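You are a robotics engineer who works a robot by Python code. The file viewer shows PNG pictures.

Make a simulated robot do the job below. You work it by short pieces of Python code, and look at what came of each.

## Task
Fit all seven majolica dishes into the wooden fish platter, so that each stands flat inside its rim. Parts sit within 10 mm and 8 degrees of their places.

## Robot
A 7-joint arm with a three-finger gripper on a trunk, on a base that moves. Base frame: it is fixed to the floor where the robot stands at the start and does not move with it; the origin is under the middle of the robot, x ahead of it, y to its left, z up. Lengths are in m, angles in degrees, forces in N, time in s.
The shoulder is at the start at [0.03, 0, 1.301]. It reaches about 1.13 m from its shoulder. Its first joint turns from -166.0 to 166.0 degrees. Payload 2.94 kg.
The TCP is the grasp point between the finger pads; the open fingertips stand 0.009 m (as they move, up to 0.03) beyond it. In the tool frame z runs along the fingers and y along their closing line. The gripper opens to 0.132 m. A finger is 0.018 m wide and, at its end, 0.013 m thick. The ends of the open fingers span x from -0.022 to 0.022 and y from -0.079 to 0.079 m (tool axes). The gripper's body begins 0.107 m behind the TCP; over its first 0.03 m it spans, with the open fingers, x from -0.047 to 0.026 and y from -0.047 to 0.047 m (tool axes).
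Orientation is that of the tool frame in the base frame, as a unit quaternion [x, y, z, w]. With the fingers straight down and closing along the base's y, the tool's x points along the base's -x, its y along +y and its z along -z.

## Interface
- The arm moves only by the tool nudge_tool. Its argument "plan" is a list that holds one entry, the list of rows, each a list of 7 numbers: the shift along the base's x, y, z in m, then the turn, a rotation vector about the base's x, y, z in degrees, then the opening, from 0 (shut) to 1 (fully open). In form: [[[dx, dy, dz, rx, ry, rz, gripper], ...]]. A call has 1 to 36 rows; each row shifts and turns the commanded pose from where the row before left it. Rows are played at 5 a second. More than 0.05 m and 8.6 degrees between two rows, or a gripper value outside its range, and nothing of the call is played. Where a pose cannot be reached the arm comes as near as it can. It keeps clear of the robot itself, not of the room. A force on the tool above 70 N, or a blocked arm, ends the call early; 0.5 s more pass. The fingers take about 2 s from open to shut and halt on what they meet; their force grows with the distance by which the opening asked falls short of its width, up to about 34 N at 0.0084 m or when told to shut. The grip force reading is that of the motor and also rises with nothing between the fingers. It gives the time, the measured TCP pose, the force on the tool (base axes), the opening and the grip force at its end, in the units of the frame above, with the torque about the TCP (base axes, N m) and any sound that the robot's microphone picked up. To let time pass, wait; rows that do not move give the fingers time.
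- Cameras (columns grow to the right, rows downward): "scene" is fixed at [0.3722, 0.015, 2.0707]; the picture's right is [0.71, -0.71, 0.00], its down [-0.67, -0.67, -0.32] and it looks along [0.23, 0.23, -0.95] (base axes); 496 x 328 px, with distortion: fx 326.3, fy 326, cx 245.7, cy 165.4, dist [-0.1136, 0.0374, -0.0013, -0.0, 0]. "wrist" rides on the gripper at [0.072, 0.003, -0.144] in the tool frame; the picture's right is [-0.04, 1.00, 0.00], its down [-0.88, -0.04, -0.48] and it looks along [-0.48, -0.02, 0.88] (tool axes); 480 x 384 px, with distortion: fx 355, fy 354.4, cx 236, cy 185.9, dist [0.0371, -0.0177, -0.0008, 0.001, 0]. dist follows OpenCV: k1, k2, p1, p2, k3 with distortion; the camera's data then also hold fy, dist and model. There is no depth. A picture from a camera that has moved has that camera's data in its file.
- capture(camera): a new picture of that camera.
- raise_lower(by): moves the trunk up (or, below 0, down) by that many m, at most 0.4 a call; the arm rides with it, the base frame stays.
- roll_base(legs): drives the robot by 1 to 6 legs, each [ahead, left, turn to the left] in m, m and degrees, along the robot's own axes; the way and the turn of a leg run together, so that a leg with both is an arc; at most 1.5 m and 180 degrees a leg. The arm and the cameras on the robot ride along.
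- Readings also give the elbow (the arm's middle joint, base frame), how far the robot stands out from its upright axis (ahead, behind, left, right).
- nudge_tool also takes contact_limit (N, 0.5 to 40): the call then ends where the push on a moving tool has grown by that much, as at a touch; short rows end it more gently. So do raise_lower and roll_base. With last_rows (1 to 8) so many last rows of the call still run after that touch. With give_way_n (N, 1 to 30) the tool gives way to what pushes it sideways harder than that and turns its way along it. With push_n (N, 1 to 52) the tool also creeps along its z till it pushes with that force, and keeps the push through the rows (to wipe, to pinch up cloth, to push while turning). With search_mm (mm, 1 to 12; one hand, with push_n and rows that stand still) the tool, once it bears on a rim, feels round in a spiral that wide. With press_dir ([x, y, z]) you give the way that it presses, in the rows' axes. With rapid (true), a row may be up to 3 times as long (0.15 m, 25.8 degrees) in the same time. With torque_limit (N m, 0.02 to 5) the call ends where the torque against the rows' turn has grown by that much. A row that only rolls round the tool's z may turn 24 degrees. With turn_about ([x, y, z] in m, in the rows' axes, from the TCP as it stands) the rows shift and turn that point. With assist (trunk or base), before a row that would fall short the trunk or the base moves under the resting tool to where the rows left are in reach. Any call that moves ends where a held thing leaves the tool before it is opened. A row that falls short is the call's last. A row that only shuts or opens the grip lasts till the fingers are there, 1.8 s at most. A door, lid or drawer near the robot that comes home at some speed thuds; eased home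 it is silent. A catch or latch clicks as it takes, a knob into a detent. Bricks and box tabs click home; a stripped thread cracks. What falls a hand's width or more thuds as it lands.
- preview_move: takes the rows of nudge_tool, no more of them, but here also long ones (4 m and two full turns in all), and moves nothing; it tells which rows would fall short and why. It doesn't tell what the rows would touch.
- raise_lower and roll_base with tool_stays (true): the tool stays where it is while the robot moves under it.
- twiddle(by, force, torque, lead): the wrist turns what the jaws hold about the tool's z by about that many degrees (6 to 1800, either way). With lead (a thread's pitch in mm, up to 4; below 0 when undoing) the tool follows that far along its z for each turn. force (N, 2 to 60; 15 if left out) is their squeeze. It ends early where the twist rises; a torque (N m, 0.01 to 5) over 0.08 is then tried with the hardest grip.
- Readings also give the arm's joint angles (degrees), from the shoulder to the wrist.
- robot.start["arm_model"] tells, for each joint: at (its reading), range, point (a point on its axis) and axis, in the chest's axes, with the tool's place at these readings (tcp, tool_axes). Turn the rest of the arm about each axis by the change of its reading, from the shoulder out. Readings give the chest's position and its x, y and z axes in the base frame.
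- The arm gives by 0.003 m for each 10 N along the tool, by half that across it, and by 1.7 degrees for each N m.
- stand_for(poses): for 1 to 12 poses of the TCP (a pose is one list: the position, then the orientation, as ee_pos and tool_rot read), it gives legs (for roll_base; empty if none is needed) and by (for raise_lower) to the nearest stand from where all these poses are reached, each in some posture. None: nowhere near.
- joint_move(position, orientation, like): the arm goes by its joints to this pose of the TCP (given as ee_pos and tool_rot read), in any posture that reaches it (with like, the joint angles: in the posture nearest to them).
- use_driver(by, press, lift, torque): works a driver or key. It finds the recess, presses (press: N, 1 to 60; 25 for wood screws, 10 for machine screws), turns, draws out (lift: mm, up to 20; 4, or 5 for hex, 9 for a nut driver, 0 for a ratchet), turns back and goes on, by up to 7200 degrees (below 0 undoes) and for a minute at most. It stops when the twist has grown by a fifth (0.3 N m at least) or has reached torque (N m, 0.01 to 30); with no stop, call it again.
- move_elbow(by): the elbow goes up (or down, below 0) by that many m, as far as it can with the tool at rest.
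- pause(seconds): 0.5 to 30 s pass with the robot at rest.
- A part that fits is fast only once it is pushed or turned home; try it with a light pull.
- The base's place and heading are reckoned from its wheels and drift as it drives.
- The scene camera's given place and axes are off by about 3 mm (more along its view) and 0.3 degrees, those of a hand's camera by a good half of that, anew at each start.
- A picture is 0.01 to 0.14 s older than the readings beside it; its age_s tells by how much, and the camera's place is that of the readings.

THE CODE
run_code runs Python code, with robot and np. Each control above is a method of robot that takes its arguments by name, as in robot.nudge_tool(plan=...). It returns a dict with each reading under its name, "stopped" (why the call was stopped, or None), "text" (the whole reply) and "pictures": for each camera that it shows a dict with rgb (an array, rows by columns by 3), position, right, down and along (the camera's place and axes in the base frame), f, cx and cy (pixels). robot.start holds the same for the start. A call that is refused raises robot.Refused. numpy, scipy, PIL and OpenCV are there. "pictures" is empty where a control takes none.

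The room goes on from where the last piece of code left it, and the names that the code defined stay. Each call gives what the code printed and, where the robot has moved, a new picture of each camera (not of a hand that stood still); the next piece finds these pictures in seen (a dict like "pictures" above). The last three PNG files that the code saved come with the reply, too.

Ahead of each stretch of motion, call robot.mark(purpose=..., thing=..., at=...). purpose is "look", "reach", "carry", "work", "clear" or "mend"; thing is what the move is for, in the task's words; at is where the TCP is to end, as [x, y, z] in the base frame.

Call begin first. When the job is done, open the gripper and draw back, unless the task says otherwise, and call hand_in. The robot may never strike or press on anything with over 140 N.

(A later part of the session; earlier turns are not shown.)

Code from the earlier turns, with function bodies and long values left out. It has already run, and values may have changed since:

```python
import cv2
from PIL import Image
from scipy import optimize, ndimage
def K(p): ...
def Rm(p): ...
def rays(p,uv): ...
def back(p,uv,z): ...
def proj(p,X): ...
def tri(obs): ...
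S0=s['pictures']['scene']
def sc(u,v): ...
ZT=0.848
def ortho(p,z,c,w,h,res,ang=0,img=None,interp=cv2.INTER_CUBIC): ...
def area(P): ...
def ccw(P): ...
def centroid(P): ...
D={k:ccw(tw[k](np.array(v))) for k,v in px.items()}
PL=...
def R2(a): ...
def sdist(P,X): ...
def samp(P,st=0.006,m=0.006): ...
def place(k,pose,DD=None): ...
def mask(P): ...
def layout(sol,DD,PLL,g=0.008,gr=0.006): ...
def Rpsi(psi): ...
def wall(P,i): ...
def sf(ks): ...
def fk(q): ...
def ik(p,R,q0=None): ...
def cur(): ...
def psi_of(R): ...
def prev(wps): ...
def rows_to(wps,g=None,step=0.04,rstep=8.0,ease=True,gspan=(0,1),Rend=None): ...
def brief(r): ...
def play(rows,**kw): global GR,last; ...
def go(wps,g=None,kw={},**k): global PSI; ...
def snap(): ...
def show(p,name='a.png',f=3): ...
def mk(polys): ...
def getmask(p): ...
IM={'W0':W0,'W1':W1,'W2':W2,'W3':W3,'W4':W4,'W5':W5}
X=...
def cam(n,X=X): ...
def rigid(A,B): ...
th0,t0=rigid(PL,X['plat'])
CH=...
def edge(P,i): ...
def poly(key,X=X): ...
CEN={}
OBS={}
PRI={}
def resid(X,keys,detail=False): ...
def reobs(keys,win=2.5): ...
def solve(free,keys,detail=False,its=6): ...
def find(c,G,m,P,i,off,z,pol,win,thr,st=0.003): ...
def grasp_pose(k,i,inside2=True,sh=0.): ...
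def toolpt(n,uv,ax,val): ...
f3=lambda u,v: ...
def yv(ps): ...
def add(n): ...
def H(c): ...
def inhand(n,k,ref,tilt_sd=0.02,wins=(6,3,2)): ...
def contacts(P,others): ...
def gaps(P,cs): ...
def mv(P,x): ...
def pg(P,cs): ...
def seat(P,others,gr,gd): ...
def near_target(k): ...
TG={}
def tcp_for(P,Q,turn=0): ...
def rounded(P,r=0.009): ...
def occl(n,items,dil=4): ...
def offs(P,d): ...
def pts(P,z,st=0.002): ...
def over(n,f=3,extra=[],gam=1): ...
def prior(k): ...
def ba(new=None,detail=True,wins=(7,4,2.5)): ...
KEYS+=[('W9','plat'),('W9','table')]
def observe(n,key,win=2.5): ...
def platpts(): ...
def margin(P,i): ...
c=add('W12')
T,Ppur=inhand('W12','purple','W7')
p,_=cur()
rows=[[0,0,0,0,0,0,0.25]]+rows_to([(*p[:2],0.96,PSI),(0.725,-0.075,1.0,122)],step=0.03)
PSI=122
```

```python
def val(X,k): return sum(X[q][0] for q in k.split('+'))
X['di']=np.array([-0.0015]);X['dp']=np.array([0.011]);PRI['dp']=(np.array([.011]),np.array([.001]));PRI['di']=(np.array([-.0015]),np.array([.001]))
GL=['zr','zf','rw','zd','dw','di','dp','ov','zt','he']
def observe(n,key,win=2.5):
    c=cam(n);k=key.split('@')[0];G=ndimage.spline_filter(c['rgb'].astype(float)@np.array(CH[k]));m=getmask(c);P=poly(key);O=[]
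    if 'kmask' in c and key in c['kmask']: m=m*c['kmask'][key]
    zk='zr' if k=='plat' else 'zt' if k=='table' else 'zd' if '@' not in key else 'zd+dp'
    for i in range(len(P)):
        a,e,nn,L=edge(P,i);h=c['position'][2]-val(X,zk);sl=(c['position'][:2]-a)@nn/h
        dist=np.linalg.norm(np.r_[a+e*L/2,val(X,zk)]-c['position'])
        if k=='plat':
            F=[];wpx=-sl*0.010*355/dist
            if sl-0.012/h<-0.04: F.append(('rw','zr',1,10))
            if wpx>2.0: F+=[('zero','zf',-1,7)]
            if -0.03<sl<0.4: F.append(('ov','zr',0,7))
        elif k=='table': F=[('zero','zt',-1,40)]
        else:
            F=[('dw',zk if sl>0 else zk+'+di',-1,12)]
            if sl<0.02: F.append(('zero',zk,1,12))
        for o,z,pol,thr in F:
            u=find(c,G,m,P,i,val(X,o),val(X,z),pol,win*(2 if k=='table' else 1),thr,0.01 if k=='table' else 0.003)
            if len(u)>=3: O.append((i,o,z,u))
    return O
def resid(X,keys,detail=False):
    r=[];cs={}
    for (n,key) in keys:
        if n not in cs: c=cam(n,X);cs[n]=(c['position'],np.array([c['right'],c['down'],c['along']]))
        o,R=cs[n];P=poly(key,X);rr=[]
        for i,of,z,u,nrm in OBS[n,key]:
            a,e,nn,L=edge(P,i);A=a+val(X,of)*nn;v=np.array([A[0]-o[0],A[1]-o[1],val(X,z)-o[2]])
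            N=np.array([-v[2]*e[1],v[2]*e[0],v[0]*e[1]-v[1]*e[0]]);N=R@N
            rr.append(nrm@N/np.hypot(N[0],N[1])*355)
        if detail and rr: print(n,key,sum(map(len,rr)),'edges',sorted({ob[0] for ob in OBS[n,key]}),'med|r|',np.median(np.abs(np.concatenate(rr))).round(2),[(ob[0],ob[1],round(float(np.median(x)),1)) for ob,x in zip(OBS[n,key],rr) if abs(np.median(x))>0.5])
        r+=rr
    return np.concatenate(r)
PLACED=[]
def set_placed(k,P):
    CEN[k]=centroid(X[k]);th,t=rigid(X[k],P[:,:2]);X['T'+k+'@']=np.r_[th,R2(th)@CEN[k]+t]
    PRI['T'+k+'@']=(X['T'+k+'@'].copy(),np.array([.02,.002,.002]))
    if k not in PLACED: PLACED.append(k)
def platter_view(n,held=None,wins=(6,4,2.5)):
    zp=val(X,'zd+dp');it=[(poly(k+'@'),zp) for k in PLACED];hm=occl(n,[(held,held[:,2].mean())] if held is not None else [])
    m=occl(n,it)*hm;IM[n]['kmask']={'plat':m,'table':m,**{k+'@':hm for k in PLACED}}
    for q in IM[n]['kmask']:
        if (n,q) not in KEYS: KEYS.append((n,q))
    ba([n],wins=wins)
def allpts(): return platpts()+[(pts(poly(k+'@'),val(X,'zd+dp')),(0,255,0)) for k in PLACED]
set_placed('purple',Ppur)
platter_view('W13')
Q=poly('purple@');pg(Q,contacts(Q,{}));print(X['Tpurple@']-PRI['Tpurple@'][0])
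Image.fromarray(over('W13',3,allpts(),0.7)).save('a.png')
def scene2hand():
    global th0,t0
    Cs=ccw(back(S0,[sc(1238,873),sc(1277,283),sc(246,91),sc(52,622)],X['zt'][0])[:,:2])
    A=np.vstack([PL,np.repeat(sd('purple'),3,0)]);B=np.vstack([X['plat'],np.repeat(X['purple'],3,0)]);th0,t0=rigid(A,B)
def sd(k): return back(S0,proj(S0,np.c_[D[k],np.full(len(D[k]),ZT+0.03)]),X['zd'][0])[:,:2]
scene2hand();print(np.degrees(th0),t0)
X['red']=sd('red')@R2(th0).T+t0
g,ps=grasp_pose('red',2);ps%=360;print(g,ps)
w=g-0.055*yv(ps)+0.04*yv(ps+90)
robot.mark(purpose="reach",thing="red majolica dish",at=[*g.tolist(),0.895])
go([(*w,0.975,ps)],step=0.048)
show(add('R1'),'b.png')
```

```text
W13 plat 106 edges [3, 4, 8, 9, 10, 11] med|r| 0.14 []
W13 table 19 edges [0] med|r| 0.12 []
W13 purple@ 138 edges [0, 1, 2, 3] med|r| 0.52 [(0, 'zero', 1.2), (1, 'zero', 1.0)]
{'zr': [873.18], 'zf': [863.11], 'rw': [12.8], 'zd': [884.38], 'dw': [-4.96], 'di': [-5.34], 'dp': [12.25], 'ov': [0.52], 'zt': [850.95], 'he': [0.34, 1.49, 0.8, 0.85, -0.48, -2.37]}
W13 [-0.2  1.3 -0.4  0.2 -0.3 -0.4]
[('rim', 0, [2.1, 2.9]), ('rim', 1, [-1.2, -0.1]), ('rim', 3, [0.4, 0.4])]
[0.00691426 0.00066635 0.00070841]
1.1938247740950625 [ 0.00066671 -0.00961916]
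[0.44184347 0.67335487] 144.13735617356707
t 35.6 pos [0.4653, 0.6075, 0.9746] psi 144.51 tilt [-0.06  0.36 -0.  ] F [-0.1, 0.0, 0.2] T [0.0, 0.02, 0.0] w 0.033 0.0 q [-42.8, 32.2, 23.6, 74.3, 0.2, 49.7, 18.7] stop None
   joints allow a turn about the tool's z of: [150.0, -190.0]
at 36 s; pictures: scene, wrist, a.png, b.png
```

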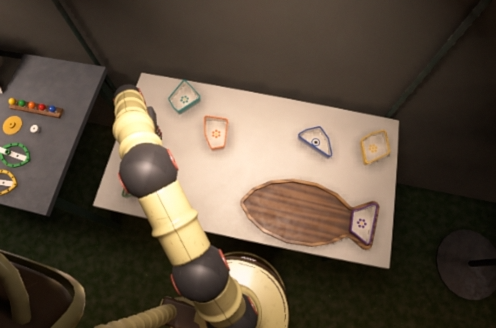

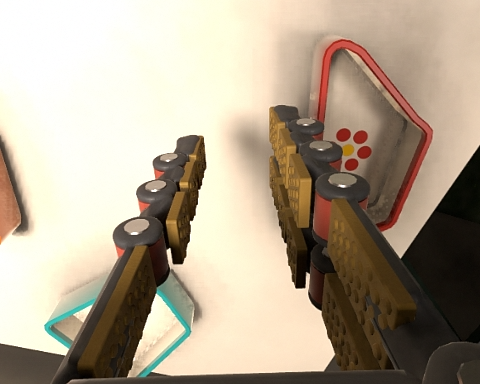

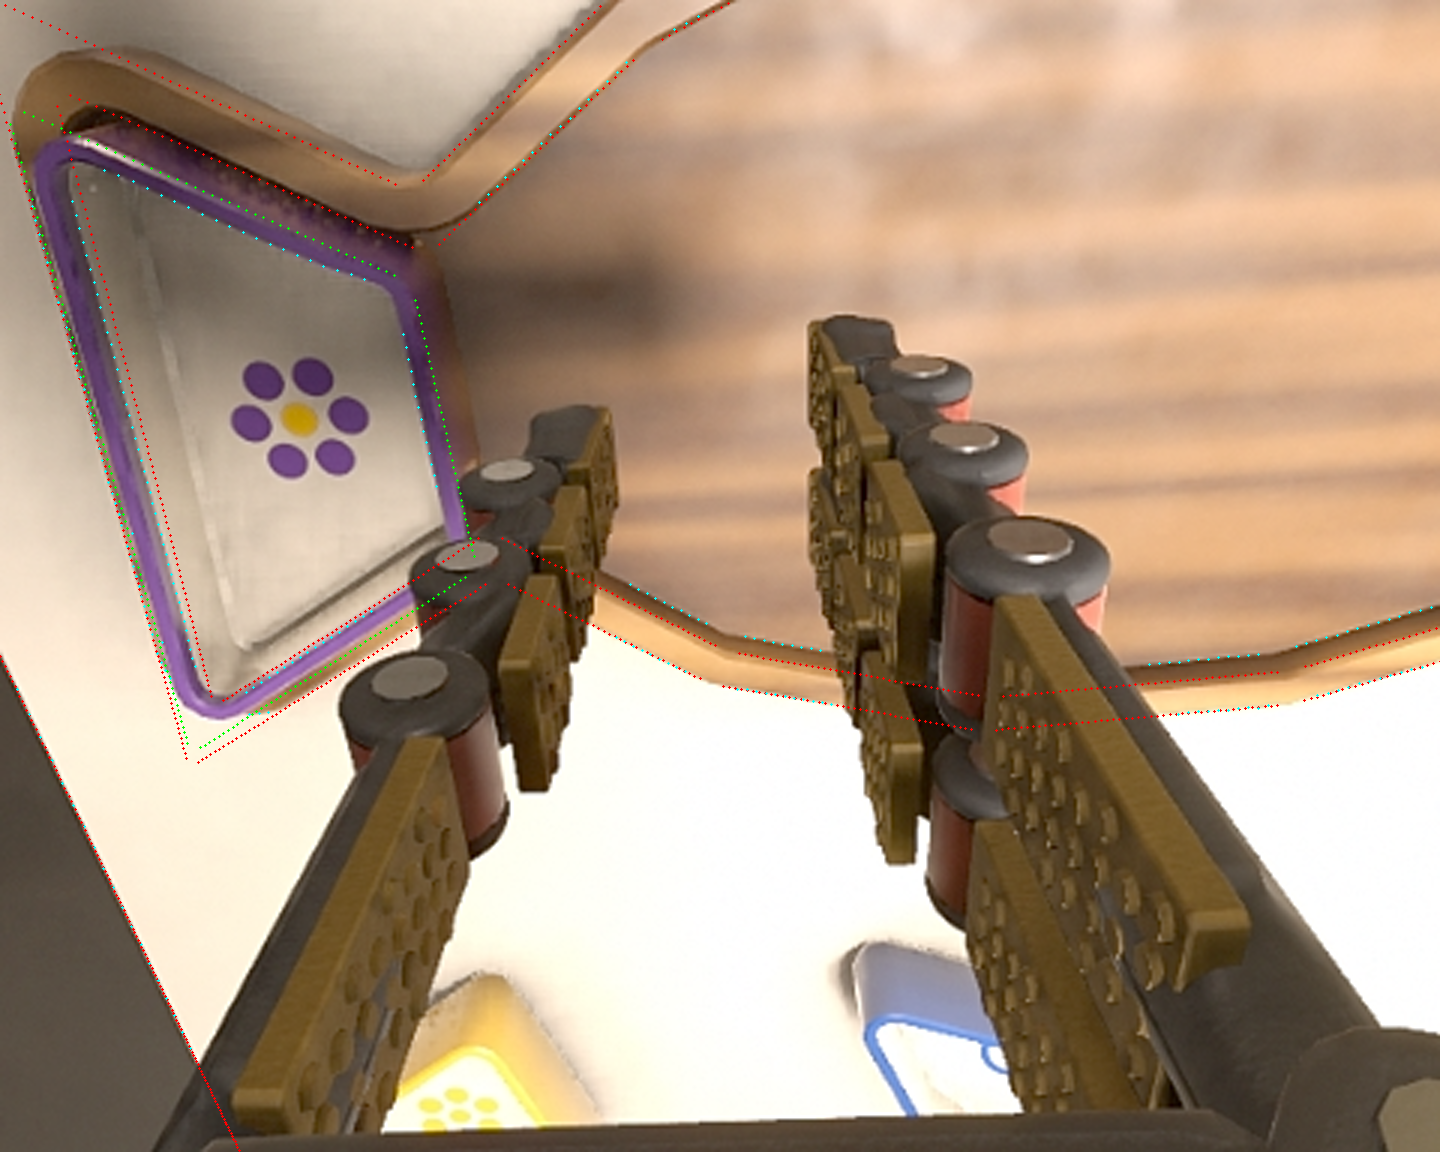

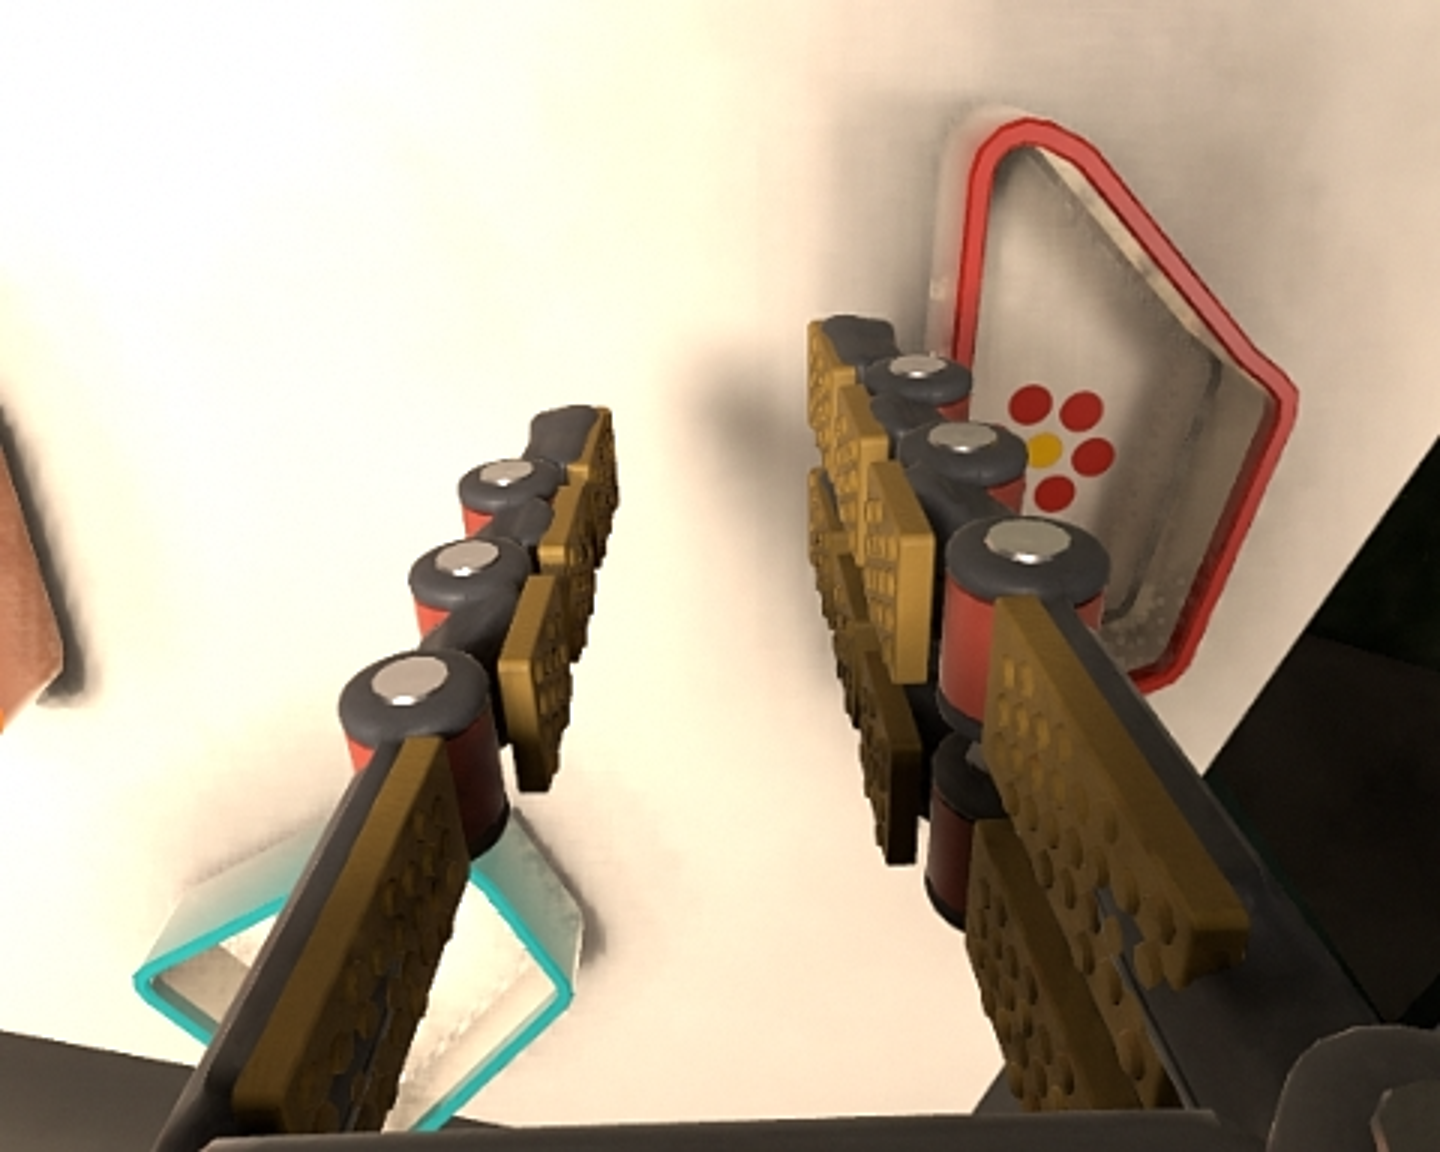

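```python
_obs0=observe
def observe(n,key,win=2.5):
    O=_obs0(n,key,win);k=key.split('@')[0]
    if k in('plat','table'): return O
    c=cam(n);P=poly(key);out=[]
    for i,o,z,u in O:
        a,e,nn,L=edge(P,i);sl=(c['position'][:2]-a)@nn/(c['position'][2]-val(X,z))
        if o=='dw' and sl<-0.12: continue
        out.append((i,o,z,u))
    return out
X['di']=np.array([-0.002]);GL.remove('di')
def dish_view(n,k,first=False):
    if first:
        CEN[k]=centroid(X[k]);old=X[k].copy()
        for win in(7,5):
            PRI[k]=(old,np.full(old.shape,0.003));reobs([(n,k)],win);solve([k],[(n,k)])
        th,t=rigid(old,X[k]);PRI[k]=(old@R2(th).T+t,np.full(old.shape,0.004));print('moved',((X[k]-old)*1000).round(1).tolist())
    IM[n]['kmask']={'table':occl(n,[(X[k],X['zd'][0])])}
    for q in(k,'table'):
        if (n,q) not in KEYS: KEYS.append((n,q))
    ba([n],wins=(5,3.5,2.5))
    Image.fromarray(over(n,2,[(pts(X[k],X['zd'][0]),(0,0,255))],0.8)).save(n+'.png')
dish_view('R1','red',True)
g,ps=grasp_pose('red',2);ps%=360;print(g,ps)
print(toolpt('W6',f3(609,408),0,.009),toolpt('W6',f3(811,322),0,.022))
Q=poly('purple@');pg(Q,contacts(Q,{}))
YO=0.001
if np.hypot(*(g-[0.4418,0.6734]))<0.007:
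    g=g-YO*yv(ps)
    go([(*g,0.935,ps),(*g,0.895,ps)],step=0.02)
    add('R2');dish_view('R2','red');print(grasp_pose('red',2))
```

```text
moved [[-1.7, 1.8], [0.3, 4.5], [-4.9, -3.8], [1.1, -0.8]]
R1 red 58 edges [0, 1, 2] med|r| 0.1 []
R1 table 18 edges [1, 2] med|r| 0.01 []
{'zr': [873.65], 'zf': [863.59], 'rw': [12.78], 'zd': [885.84], 'dw': [-4.99], 'dp': [11.7], 'ov': [0.54], 'zt': [851.35], 'he': [0.48, 1.44, 0.79, 1.06, -1.23, -3.28]}
R1 [-0.1  0.1 -0.2 -0.1  0.2  0. ]
[0.4409434  0.67194778] 142.92671571893771
[ 0.009  -0.0157  0.0238] [0.022  0.018  0.0238]
[('rim', 0, [2.0, 1.7]), ('rim', 1, [1.4, 1.7]), ('rim', 3, [0.2, 0.0])]
t 37.5 pos [0.4412, 0.672, 0.8947] psi 142.82 tilt [ 0.26 -0.   -0.  ] F [0.2, 0.8, 0.1] T [-0.02, 0.02, -0.01] w 0.033 0.1 q [-46.2, 45.9, 21.7, 62.8, -0.3, 49.2, 24.1] stop None
   joints allow a turn about the tool's z of: [140.0, -190.0]
R2 red 130 edges [0, 1, 2] med|r| 0.11 []
R2 table 8 edges [2] med|r| 0.02 []
{'zr': [873.55], 'zf': [863.48], 'rw': [12.78], 'zd': [885.62], 'dw': [-4.92], 'dp': [11.7], 'ov': [0.54], 'zt': [851.22], 'he': [0.4, 1.4, 0.76, 1.11, -1.29, -3.25]}
R2 [ 0.1  0.1  0.2  0.2 -0.   0.2]
(array([0.44076878, 0.67194812]), np.float64(-217.04552950730218))
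at 38 s; pictures: scene, wrist, R1.png, R2.png
```

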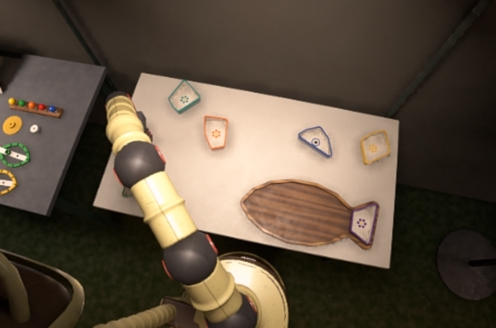

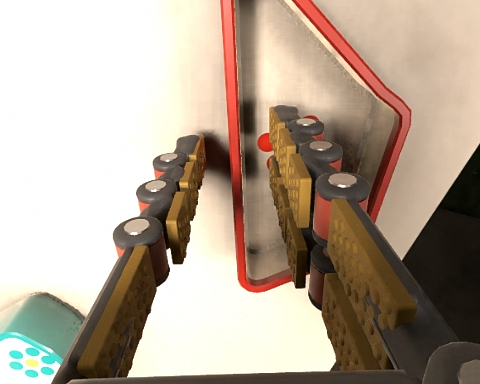

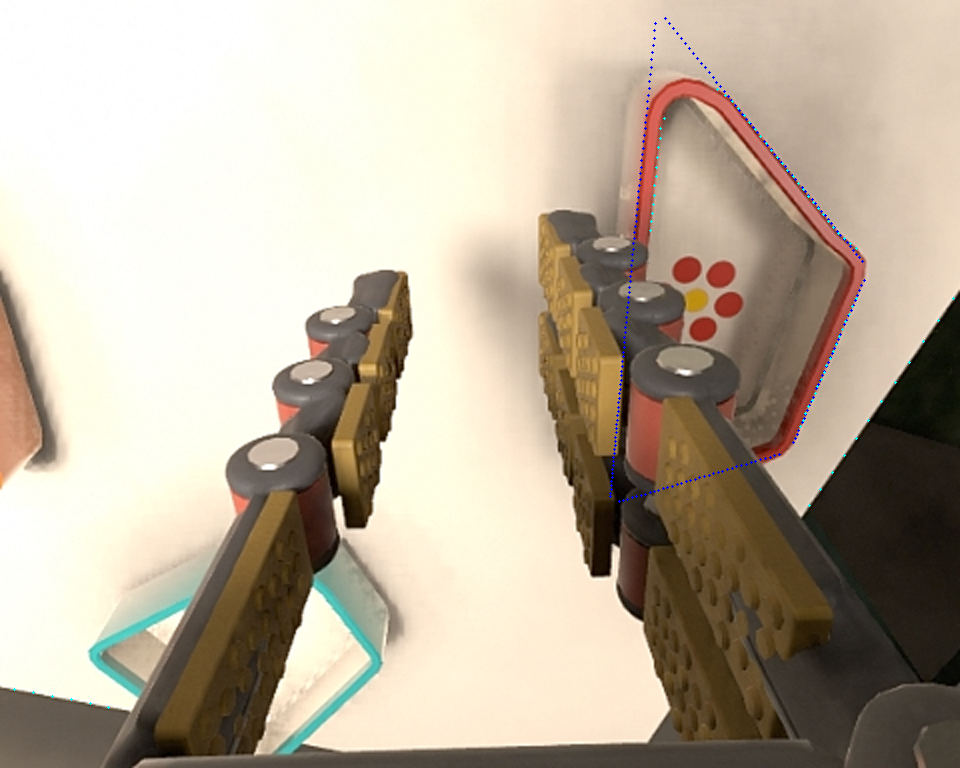

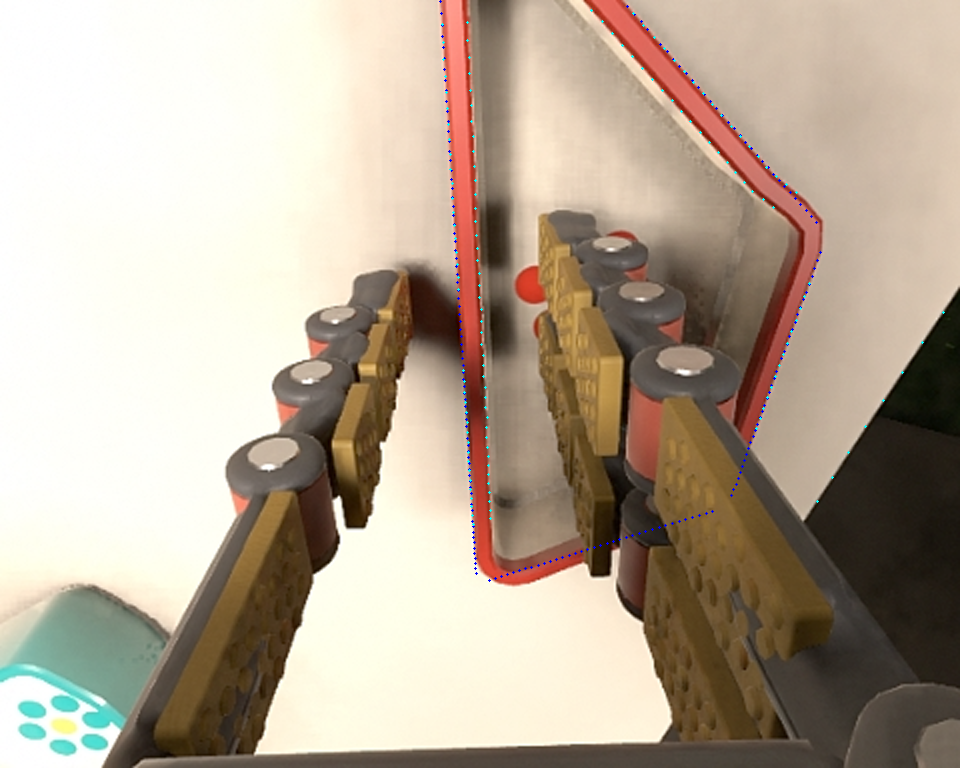

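```python
f2=lambda u,v:[(u+.5)/2-.5,(v+.5)/2-.5]
def isect(a,e,b,f): return a+e*np.linalg.solve(np.c_[e,-f],b-a)[0]
def set_edge(k,i,A,B):
    P=X[k].copy();n=len(P);a,e,_,_=edge(P,(i-1)%n);b,f,_,_=edge(P,(i+1)%n)
    P[i]=isect(a,e,A,B-A);P[(i+1)%n]=isect(b,f,A,B-A);X[k]=P;PRI[k]=(P.copy(),np.full(P.shape,0.002))
set_edge('red',3,back(cam('R2'),[f2(535,579)],X['zd'][0])[0,:2],back(cam('R1'),[f2(765,462)],X['zd'][0])[0,:2])
dish_view('R2','red')
play([[0,0,0,0,0,0,0.0]])
add('R3');T,P=inhand('R3','red','R3');print(((P[:,:2]-X['red'])*1000).round(1))
KEYS.append(('hR3','red'));ba(['hR3'],wins=(3,2.5))
Image.fromarray(np.hstack([over(n,2,[(pts(X['red'],X['zd'][0]),(0,0,255))],0.8) for n in('R1','hR3')])).save('a.png')
def others(): return {k:poly(k+'@') for k in PLACED}
TG['red']=seat(near_target('red'),others(),1.5,3)
```

```text
R2 red 138 edges [0, 1, 2, 3] med|r| 0.11 []
R2 table 8 edges [2] med|r| 0.02 []
{'zr': [873.49], 'zf': [863.41], 'rw': [12.78], 'zd': [885.47], 'dw': [-4.92], 'dp': [11.68], 'ov': [0.54], 'zt': [851.13], 'he': [0.35, 1.32, 0.71, 1.1, -1.22, -3.31]}
R2 [0.1 0.1 0.2 0.2 0.  0.2]
t 38.9 pos [0.4409, 0.6715, 0.8946] psi 142.82 tilt [ 0.26 -0.   -0.  ] F [0.0, -0.5, 1.5] T [-0.08, 0.05, 0.0] w 0.0047 32.6 q [-46.2, 45.9, 21.7, 62.8, -0.3, 49.3, 24.2] stop None
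   mean force: [0.05, -0.14, -0.03]
   joints allow a turn about the tool's z of: [140.0, -190.0]
hR3 red 106 edges [0, 1, 2] med|r| 0.1 []
top z [885.7 885.4 885.  885.6] tilt [-0.04 -0.21] j [ 0.9  0.6  0.3 -3.7  0.7  0.9]
[[-0.7 -0.1]
 [-0.7 -0.1]
 [-0.8 -0.1]
 [-0.7 -0.2]]
hR3 red 108 edges [0, 1, 2] med|r| 0.1 []
{'zr': [873.45], 'zf': [863.37], 'rw': [12.78], 'zd': [885.47], 'dw': [-4.91], 'dp': [11.68], 'ov': [0.54], 'zt': [851.1], 'he': [0.34, 1.29, 0.69, 1.13, -1.22, -3.34]}
hR3 [ 0.7  0.6  0.3 -3.4 -0.7  0.9]
[('purple', 0, [2.1, 2.6]), ('rim', 1, [2.1, 2.0]), ('rim', 3, [2.6, 1.5])]
at 39 s; pictures: scene, wrist, R2.png, a.png
```

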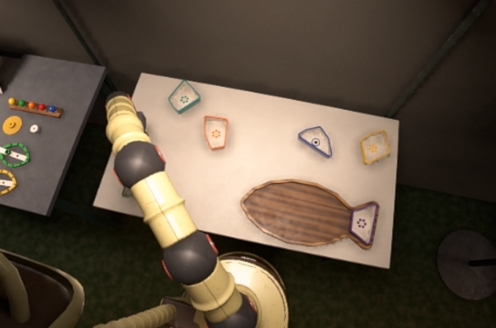

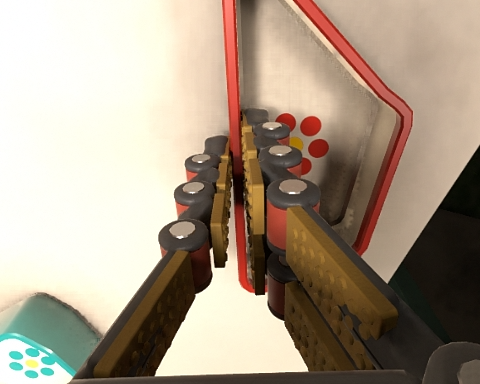

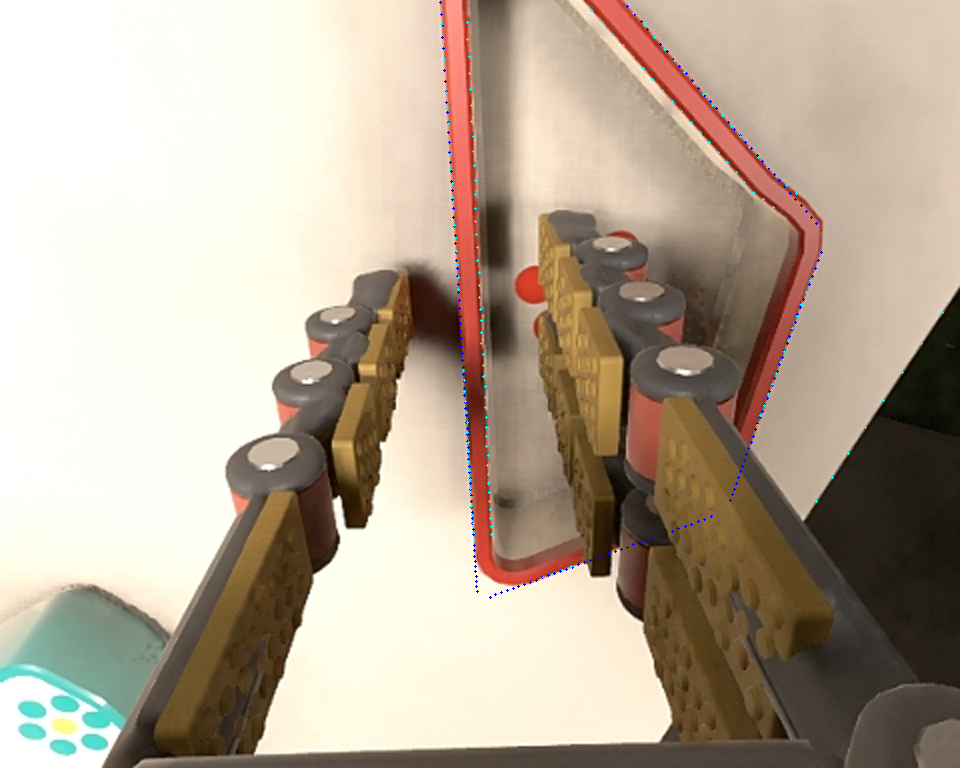

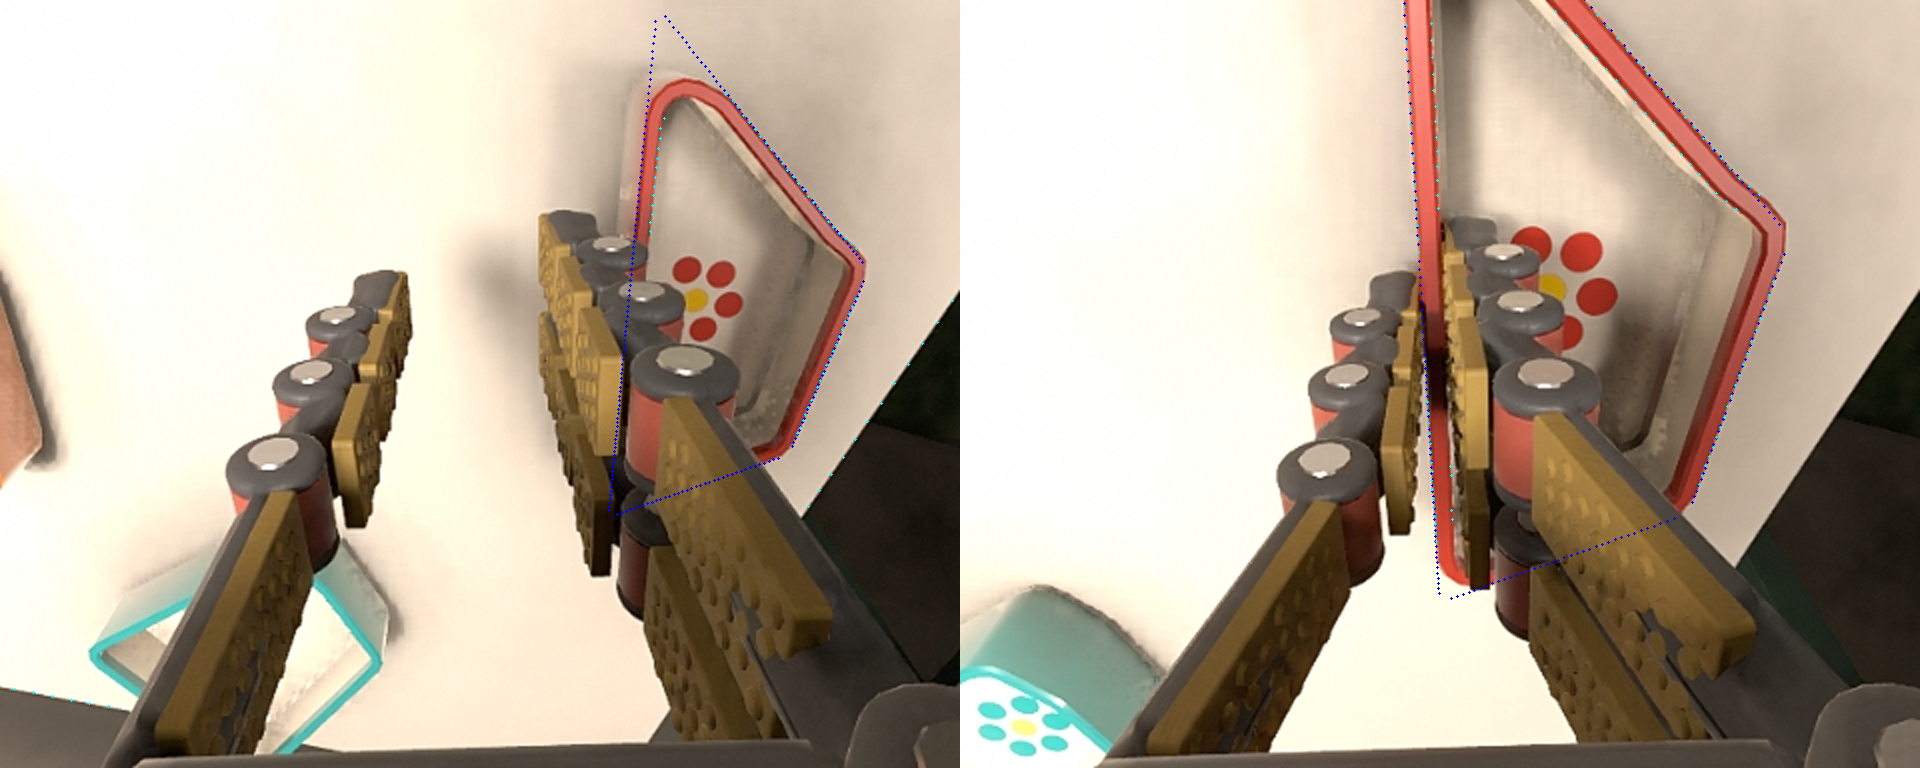

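```python
def carry(P,Q,turn,off,zh,k,zc=0.975):
    global PSI
    g,ps=tcp_for(P,Q,turn);p,_=cur();h=g+np.array(off)
    L=np.linalg.norm(h-p[:2]);f0=min(0.35,0.1/L);f1=1-min(0.25,0.03/L)
    rows=rows_to([(*p[:2],0.95,PSI),(*(p[:2]*(1-f0)+h*f0),zc+.005,PSI+(ps-PSI)*f0),(*(p[:2]*(1-f1)+h*f1),zc,ps-(ps-PSI)*0.02),(*h,max(zh+.006,0.96),ps),(*h,zh,ps)],rstep=8.4)
    t=robot.preview_move(plan=[rows])['text'];print(len(rows),g,ps,t)
    if 'every row' not in t: return False
    robot.mark(purpose="carry",thing=k+" majolica dish",at=[*g.tolist(),0.906])
    play(rows);PSI=ps;return True
def held_view(n,k,ref,wins=(7,4,2.5)):
    add(n);T,P=inhand(n,k,ref);platter_view(n,P,wins);T,P=inhand(n,k,ref)
    Image.fromarray(over(n,3,allpts(),0.7)).save('a.png');return P
T,P=inhand('R3','red','R3')
if carry(P,TG['red'],-190,0.016*yv(125),0.93,'red'):
    P=held_view('R4','red','R3')
```

```text
hR3 red 106 edges [0, 1, 2] med|r| 0.1 []
top z [885.6 885.4 885.1 885.5] tilt [ 0.   -0.19] j [ 0.8  0.6  0.3 -3.3 -0.1  0.9]
27 [ 0.74434174 -0.0491074 ] -46.7125765560088 every row is in reach
t 45.5 pos [0.7368, -0.0352, 0.9304] psi -46.82 tilt [ 0.04 -0.11 -0.  ] F [-0.9, 0.2, -2.5] T [0.06, 0.05, -0.01] w 0.0047 32.9 q [30.0, 9.1, 38.3, 104.3, -0.2, 28.2, 137.5] stop None
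   joints allow a turn about the tool's z of: [30.0, -310.0]
hR4 red 94 edges [0, 1, 2] med|r| 0.12 [(1, 'zero', -1.0)]
top z [919.8 919.1 917.6 919.6] tilt [0.11 0.74] j [ 1.5  1.3  2.4 -7.   3.4  1.1]
R4 plat 86 edges [1, 2, 5, 8] med|r| 0.11 [(2, 'rw', -1.3)]
R4 table 18 edges [3] med|r| 0.56 [(3, 'zero', 0.6)]
R4 purple@ 41 edges [1, 2, 3] med|r| 0.12 []
{'zr': [872.88], 'zf': [862.91], 'rw': [12.85], 'zd': [885.34], 'dw': [-4.91], 'dp': [11.7], 'ov': [0.53], 'zt': [850.92], 'he': [-0.1, 1.26, 0.68, 1.23, -1.21, -2.82]}
R4 [-0.4  0.3  0.5  0.3  0.7  0. ]
hR4 red 93 edges [0, 1, 2] med|r| 0.12 [(1, 'zero', -1.0)]
top z [920.3 919.6 918.2 920.1] tilt [0.12 0.71] j [ 1.3  1.4  2.3 -6.7  3.   1.4]
at 46 s; pictures: scene, wrist, a.png
```

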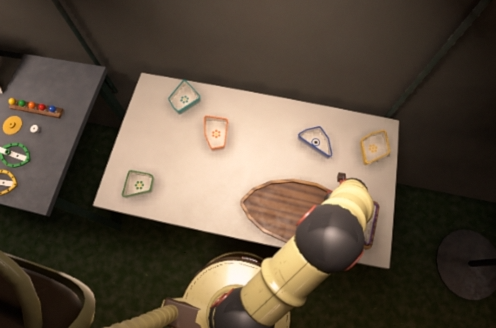

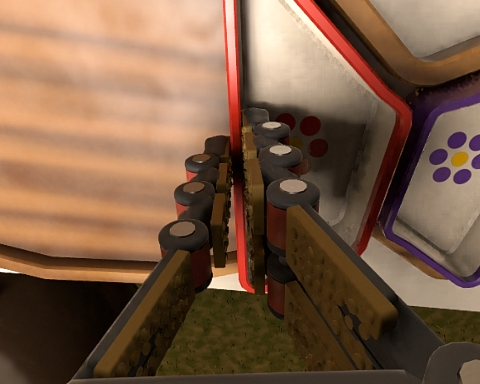

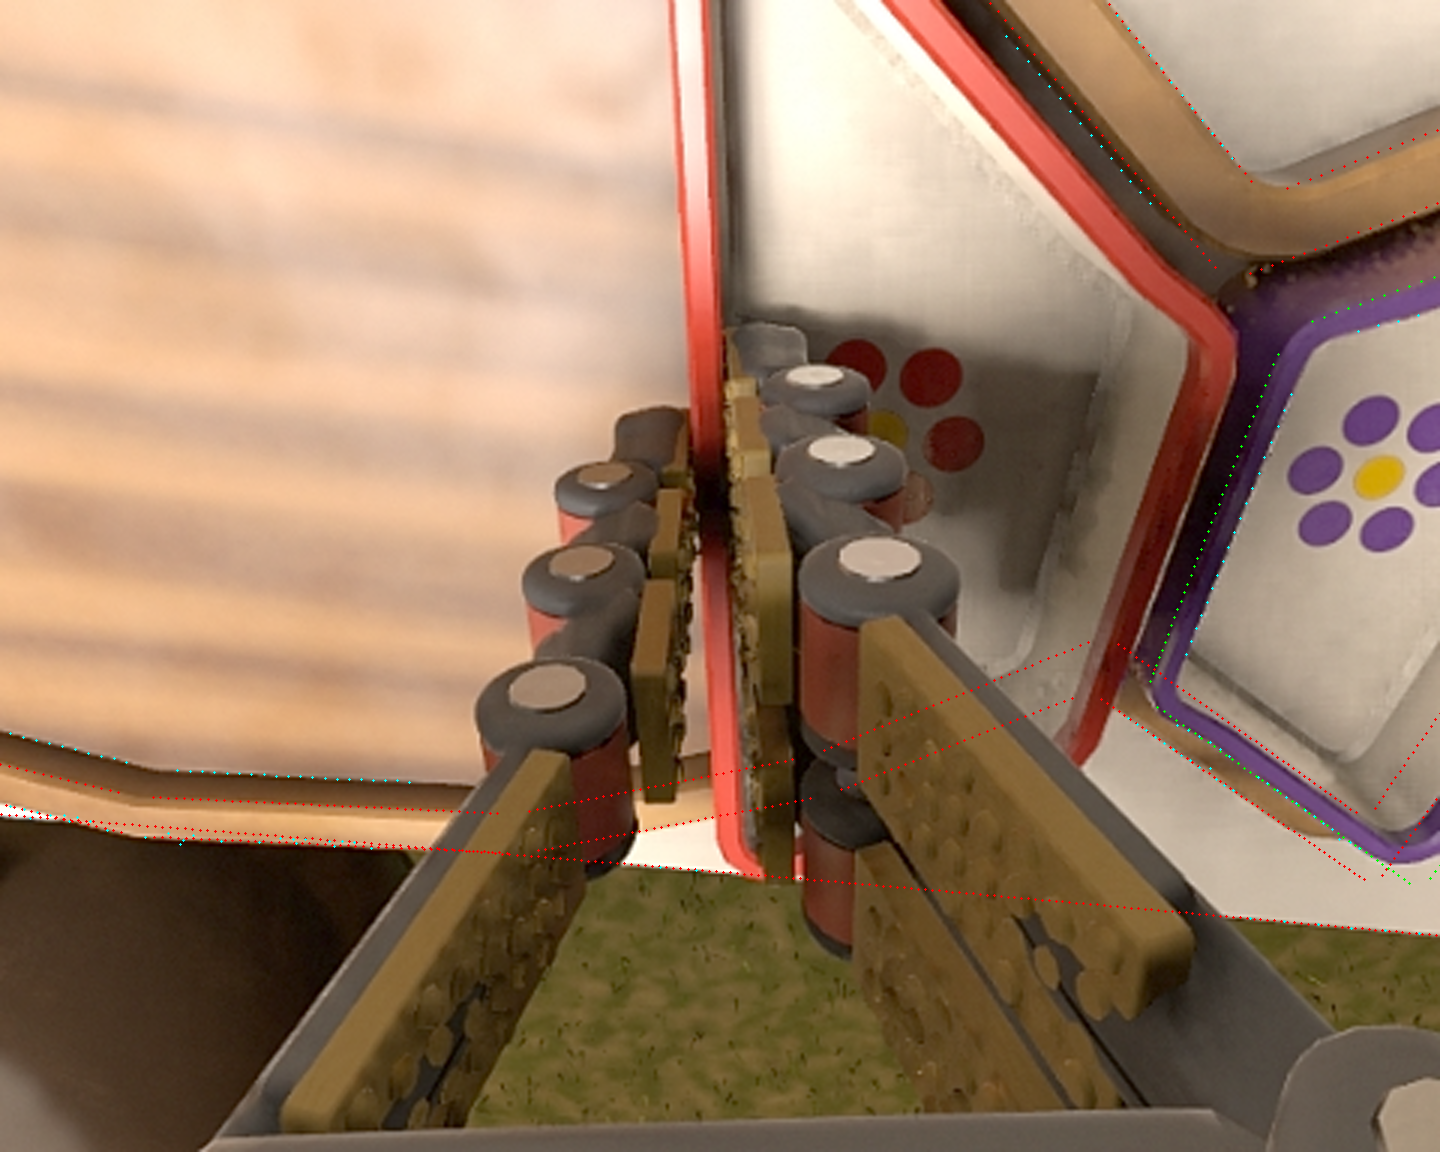

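```python
def heldP(n,k,ref):
    T=H(cam(n))@np.linalg.inv(H(cam('h'+ref)));return np.c_[X[k],np.full(len(X[k]),X['zd'][0])]@T[:3,:3].T+T[:3,3]
def slip(n,k,ref):
    v='tmp';IM[v]=dict(IM['h'+ref]);IM[v]['rgb']=IM[n]['rgb'];X['j'+v]=X['jh'+ref].copy();reobs([(v,k)],4)
    r=resid(X,[(v,k)]);i=0;o=[]
    for ob in OBS[v,k]: o.append((ob[0],ob[1],round(float(np.median(r[i:i+len(ob[3])])),1)));i+=len(ob[3])
    print('slip px',o)
def platter_view(n,held=None,wins=(6,4,2.5)):
    zp=val(X,'zd+dp');it=[(poly(k+'@'),zp) for k in PLACED];hm=occl(n,[(held,held[:,2].mean())] if held is not None else [])
    m=occl(n,it)*hm;c=cam(n)
    def band(Q):
        b=np.ones((384,480),np.uint8);cc_=(Q-c['position'])@Rm(c).T
        for u in proj(c,Q[np.hypot(cc_[:,0],cc_[:,1])<1.1*cc_[:,2]]): cv2.circle(b,tuple(np.round(u).astype(int)),7,0,-1)
        return b
    pp=platpts()
    IM[n]['kmask']={'plat':m*band(pp[2][0]),'table':m*band(pp[0][0])*band(pp[1][0]),**{k+'@':hm*occl(n,[(poly(j+'@'),zp) for j in PLACED if j!=k and False]) for k in PLACED}}
    for q in IM[n]['kmask']:
        if (n,q) not in KEYS: KEYS.append((n,q))
    ba([n],wins=wins)
def held_view(n,k,ref,wins=(7,4,2.5),new=True):
    if new: add(n)
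    slip(n,k,ref);P=heldP(n,k,ref);platter_view(n,P,wins);P=heldP(n,k,ref);print('top z',(P[:,2]*1000).round(1))
    Image.fromarray(over(n,3,allpts()+[(pts(P,P[:,2].mean()),(0,0,255))],0.7)).save('a.png');pg(P[:,:2],contacts(P[:,:2],others()));return P
P=held_view('R4','red','R3',new=False)
TG['red']=seat(near_target('red'),others(),1.5,2)
g,ps=tcp_for(P,TG['red']);print(g,ps)
h=g+0.004*yv(125)
go([(*(g+0.008*yv(125)),0.918,ps),(*h,0.909,ps)],step=0.006,ease=False,kw=dict(contact_limit=4))
P=held_view('R5','red','R3')
```

```text
slip px [(0, 'zero', -1.7), (1, 'dw', 0.4), (1, 'zero', -0.9), (2, 'dw', -0.0), (2, 'zero', -0.3)]
R4 plat 71 edges [1, 2, 5, 8] med|r| 0.1 []
R4 table 8 edges [3] med|r| 0.1 []
R4 purple@ 41 edges [1, 2, 3] med|r| 0.1 []
{'zr': [873.05], 'zf': [862.97], 'rw': [12.81], 'zd': [885.29], 'dw': [-4.91], 'dp': [11.68], 'ov': [0.53], 'zt': [850.74], 'he': [-0.1, 1.28, 0.69, 1.25, -1.38, -2.75]}
R4 [-0.4  0.3  0.4  0.4  0.8  0.3]
top z [921.5 921.2 920.1 921.1]
[('rim', 1, [11.2, 11.1]), ('rim', 3, [12.2, 11.1])]
[('purple', 0, [1.5, 2.0]), ('rim', 1, [1.7, 1.8]), ('rim', 3, [2.2, 1.3])]
[ 0.74568281 -0.04935844] -46.646683065950555
t 47.1 pos [0.7442, -0.0461, 0.9075] psi -46.82 tilt [ 0.04 -0.11 -0.  ] F [0.5, -0.4, -1.7] T [0.03, 0.01, 0.02] w 0.0047 32.3 q [31.3, 11.8, 39.2, 102.6, -0.2, 26.4, 136.1] stop None
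   joints allow a turn about the tool's z of: [30.0, -300.0]
slip px [(1, 'dw', 0.5), (1, 'zero', -0.9), (2, 'dw', -0.2), (2, 'zero', -0.5)]
R5 plat 57 edges [2, 3, 5, 8] med|r| 0.1 []
R5 table 9 edges [3] med|r| 0.2 []
R5 purple@ 40 edges [1, 2, 3] med|r| 0.11 [(1, 'dw', -0.5)]
{'zr': [873.17], 'zf': [863.06], 'rw': [12.8], 'zd': [885.24], 'dw': [-4.91], 'dp': [11.67], 'ov': [0.51], 'zt': [850.93], 'he': [0.09, 1.19, 0.64, 1.25, -1.06, -2.92]}
R5 [ 0.4 -0.2 -0.1  0.4 -0.8  0.3]
top z [899.7 899.4 898.4 899.4]
[('purple', 0, [5.4, 5.7]), ('rim', 1, [4.1, 3.9]), ('rim', 3, [4.4, 3.3])]
at 47 s; pictures: scene, wrist, a.png
```

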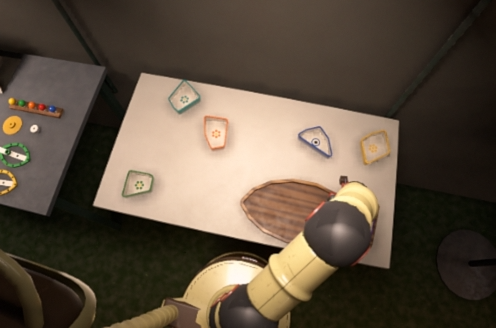

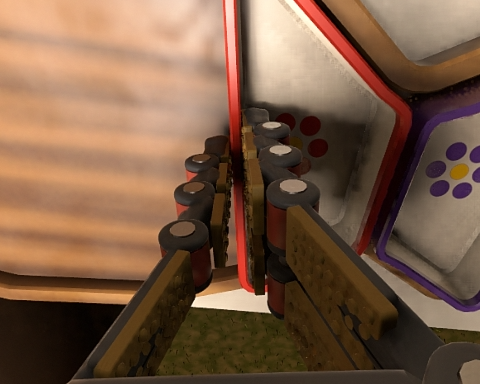

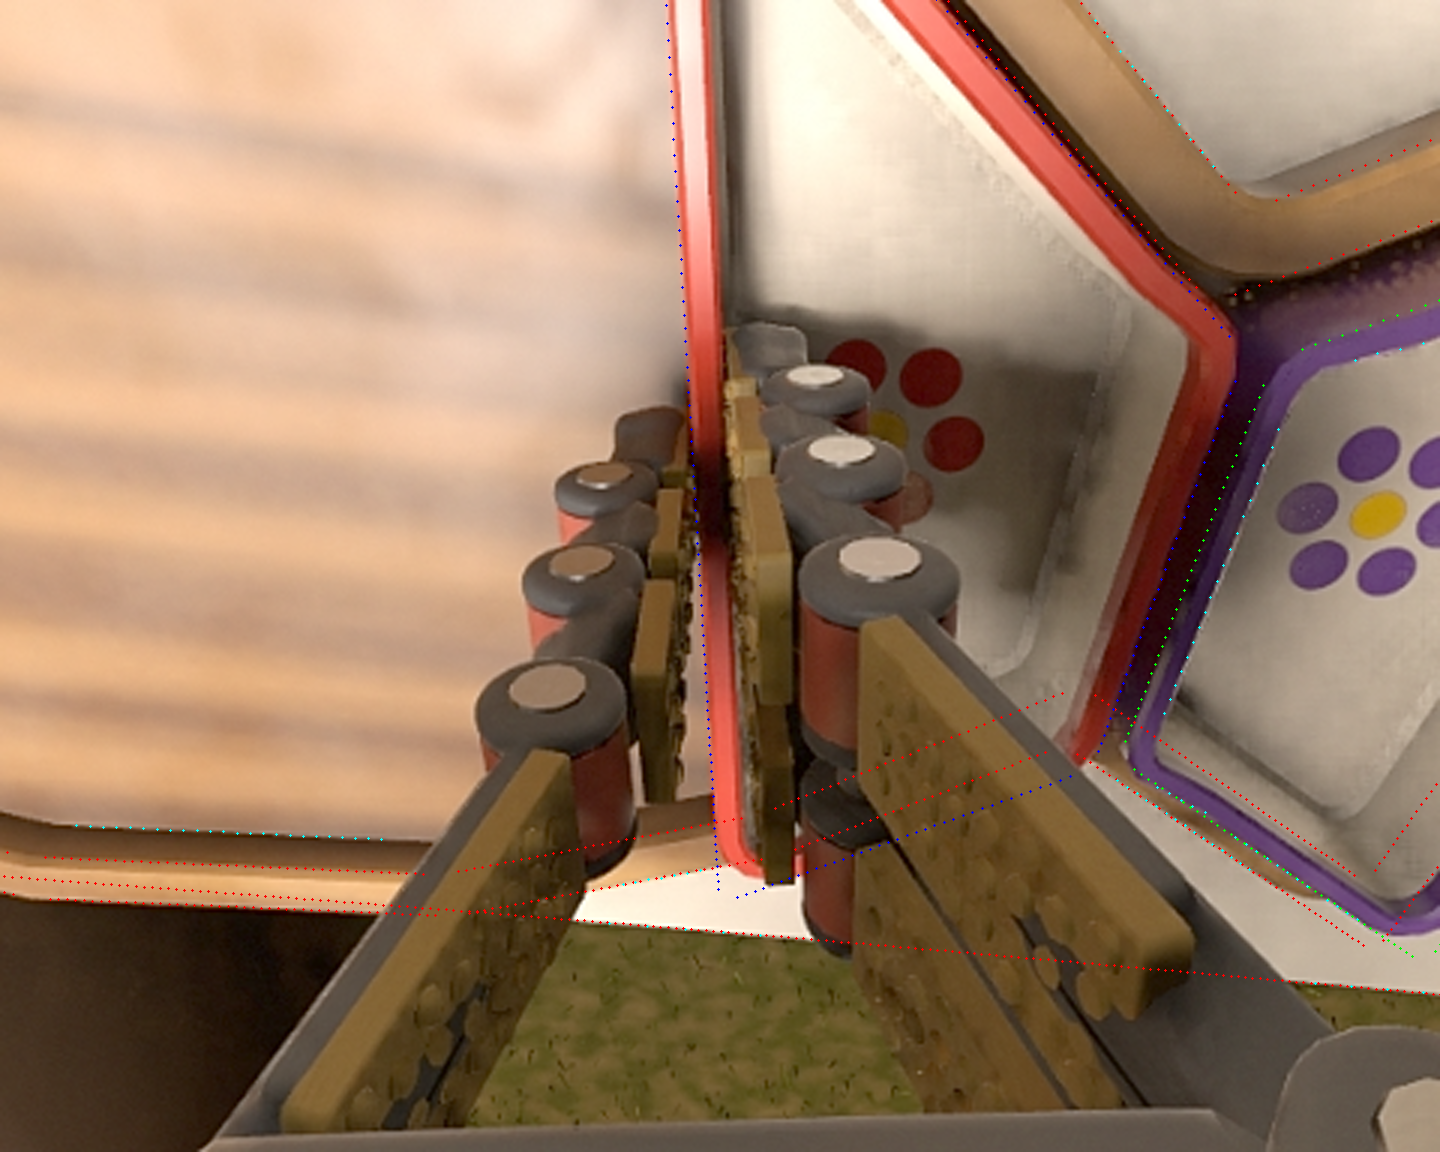

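```python
def finish(P,Q,down=5,lim=4):
    g,ps=tcp_for(P,Q);p,R=cur();d=g-p[:2];dp_=(ps-psi_of(R)+180)%360-180;print('shift',(d*1000).round(1),round(dp_,2))
    play([[*(d/2).tolist(),0,0,0,dp_/2,0]]*2+[[0,0,-0.0015,0,0,0,0]]*down,contact_limit=lim)
TG['red']=seat(P[:,:2],others(),1.3,1.5)
finish(P,TG['red'])
P=held_view('R6','red','R3')
```

```text
[('purple', 0, [1.1, 1.5]), ('rim', 1, [1.4, 1.5]), ('rim', 3, [1.9, 1.0])]
shift [ 2.4 -3.5] 0.23
t 48.8 pos [0.7448, -0.0498, 0.904] psi -46.31 tilt [-0.17 -0.19  0.  ] F [0.3, -0.5, -1.1] T [0.03, 0.0, 0.01] w 0.0047 32.6 q [31.7, 12.3, 39.3, 102.2, -0.5, 26.0, 135.6] stop stopped in row 6: the force on the tool changed by as much as was asked; the commanded pose now lies on the row's line, as far along as the tool got
   joints allow a turn about the tool's z of: [30.0, -300.0]
   stopped in row 6: the force on the tool changed by as much as was asked; the commanded pose now lies on the row's line, as far along as the tool got
slip px [(1, 'dw', 0.4), (1, 'zero', 3.7), (2, 'dw', -0.2), (2, 'zero', -0.5)]
R6 plat 42 edges [2, 3, 8] med|r| 0.09 []
R6 table 8 edges [3] med|r| 0.21 []
R6 purple@ 41 edges [1, 2, 3] med|r| 0.11 []
{'zr': [873.16], 'zf': [863.03], 'rw': [12.79], 'zd': [885.27], 'dw': [-4.91], 'dp': [11.66], 'ov': [0.5], 'zt': [850.94], 'he': [0.09, 1.27, 0.68, 1.26, -1.21, -2.79]}
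R6 [-0.3 -0.4  0.1 -0.4  0.3  0.5]
top z [896.4 896.1 894.8 895.8]
[('purple', 0, [1.9, 2.6]), ('rim', 1, [2.4, 2.9]), ('rim', 3, [1.9, 1.2])]
at 49 s; pictures: scene, wrist, a.png
```

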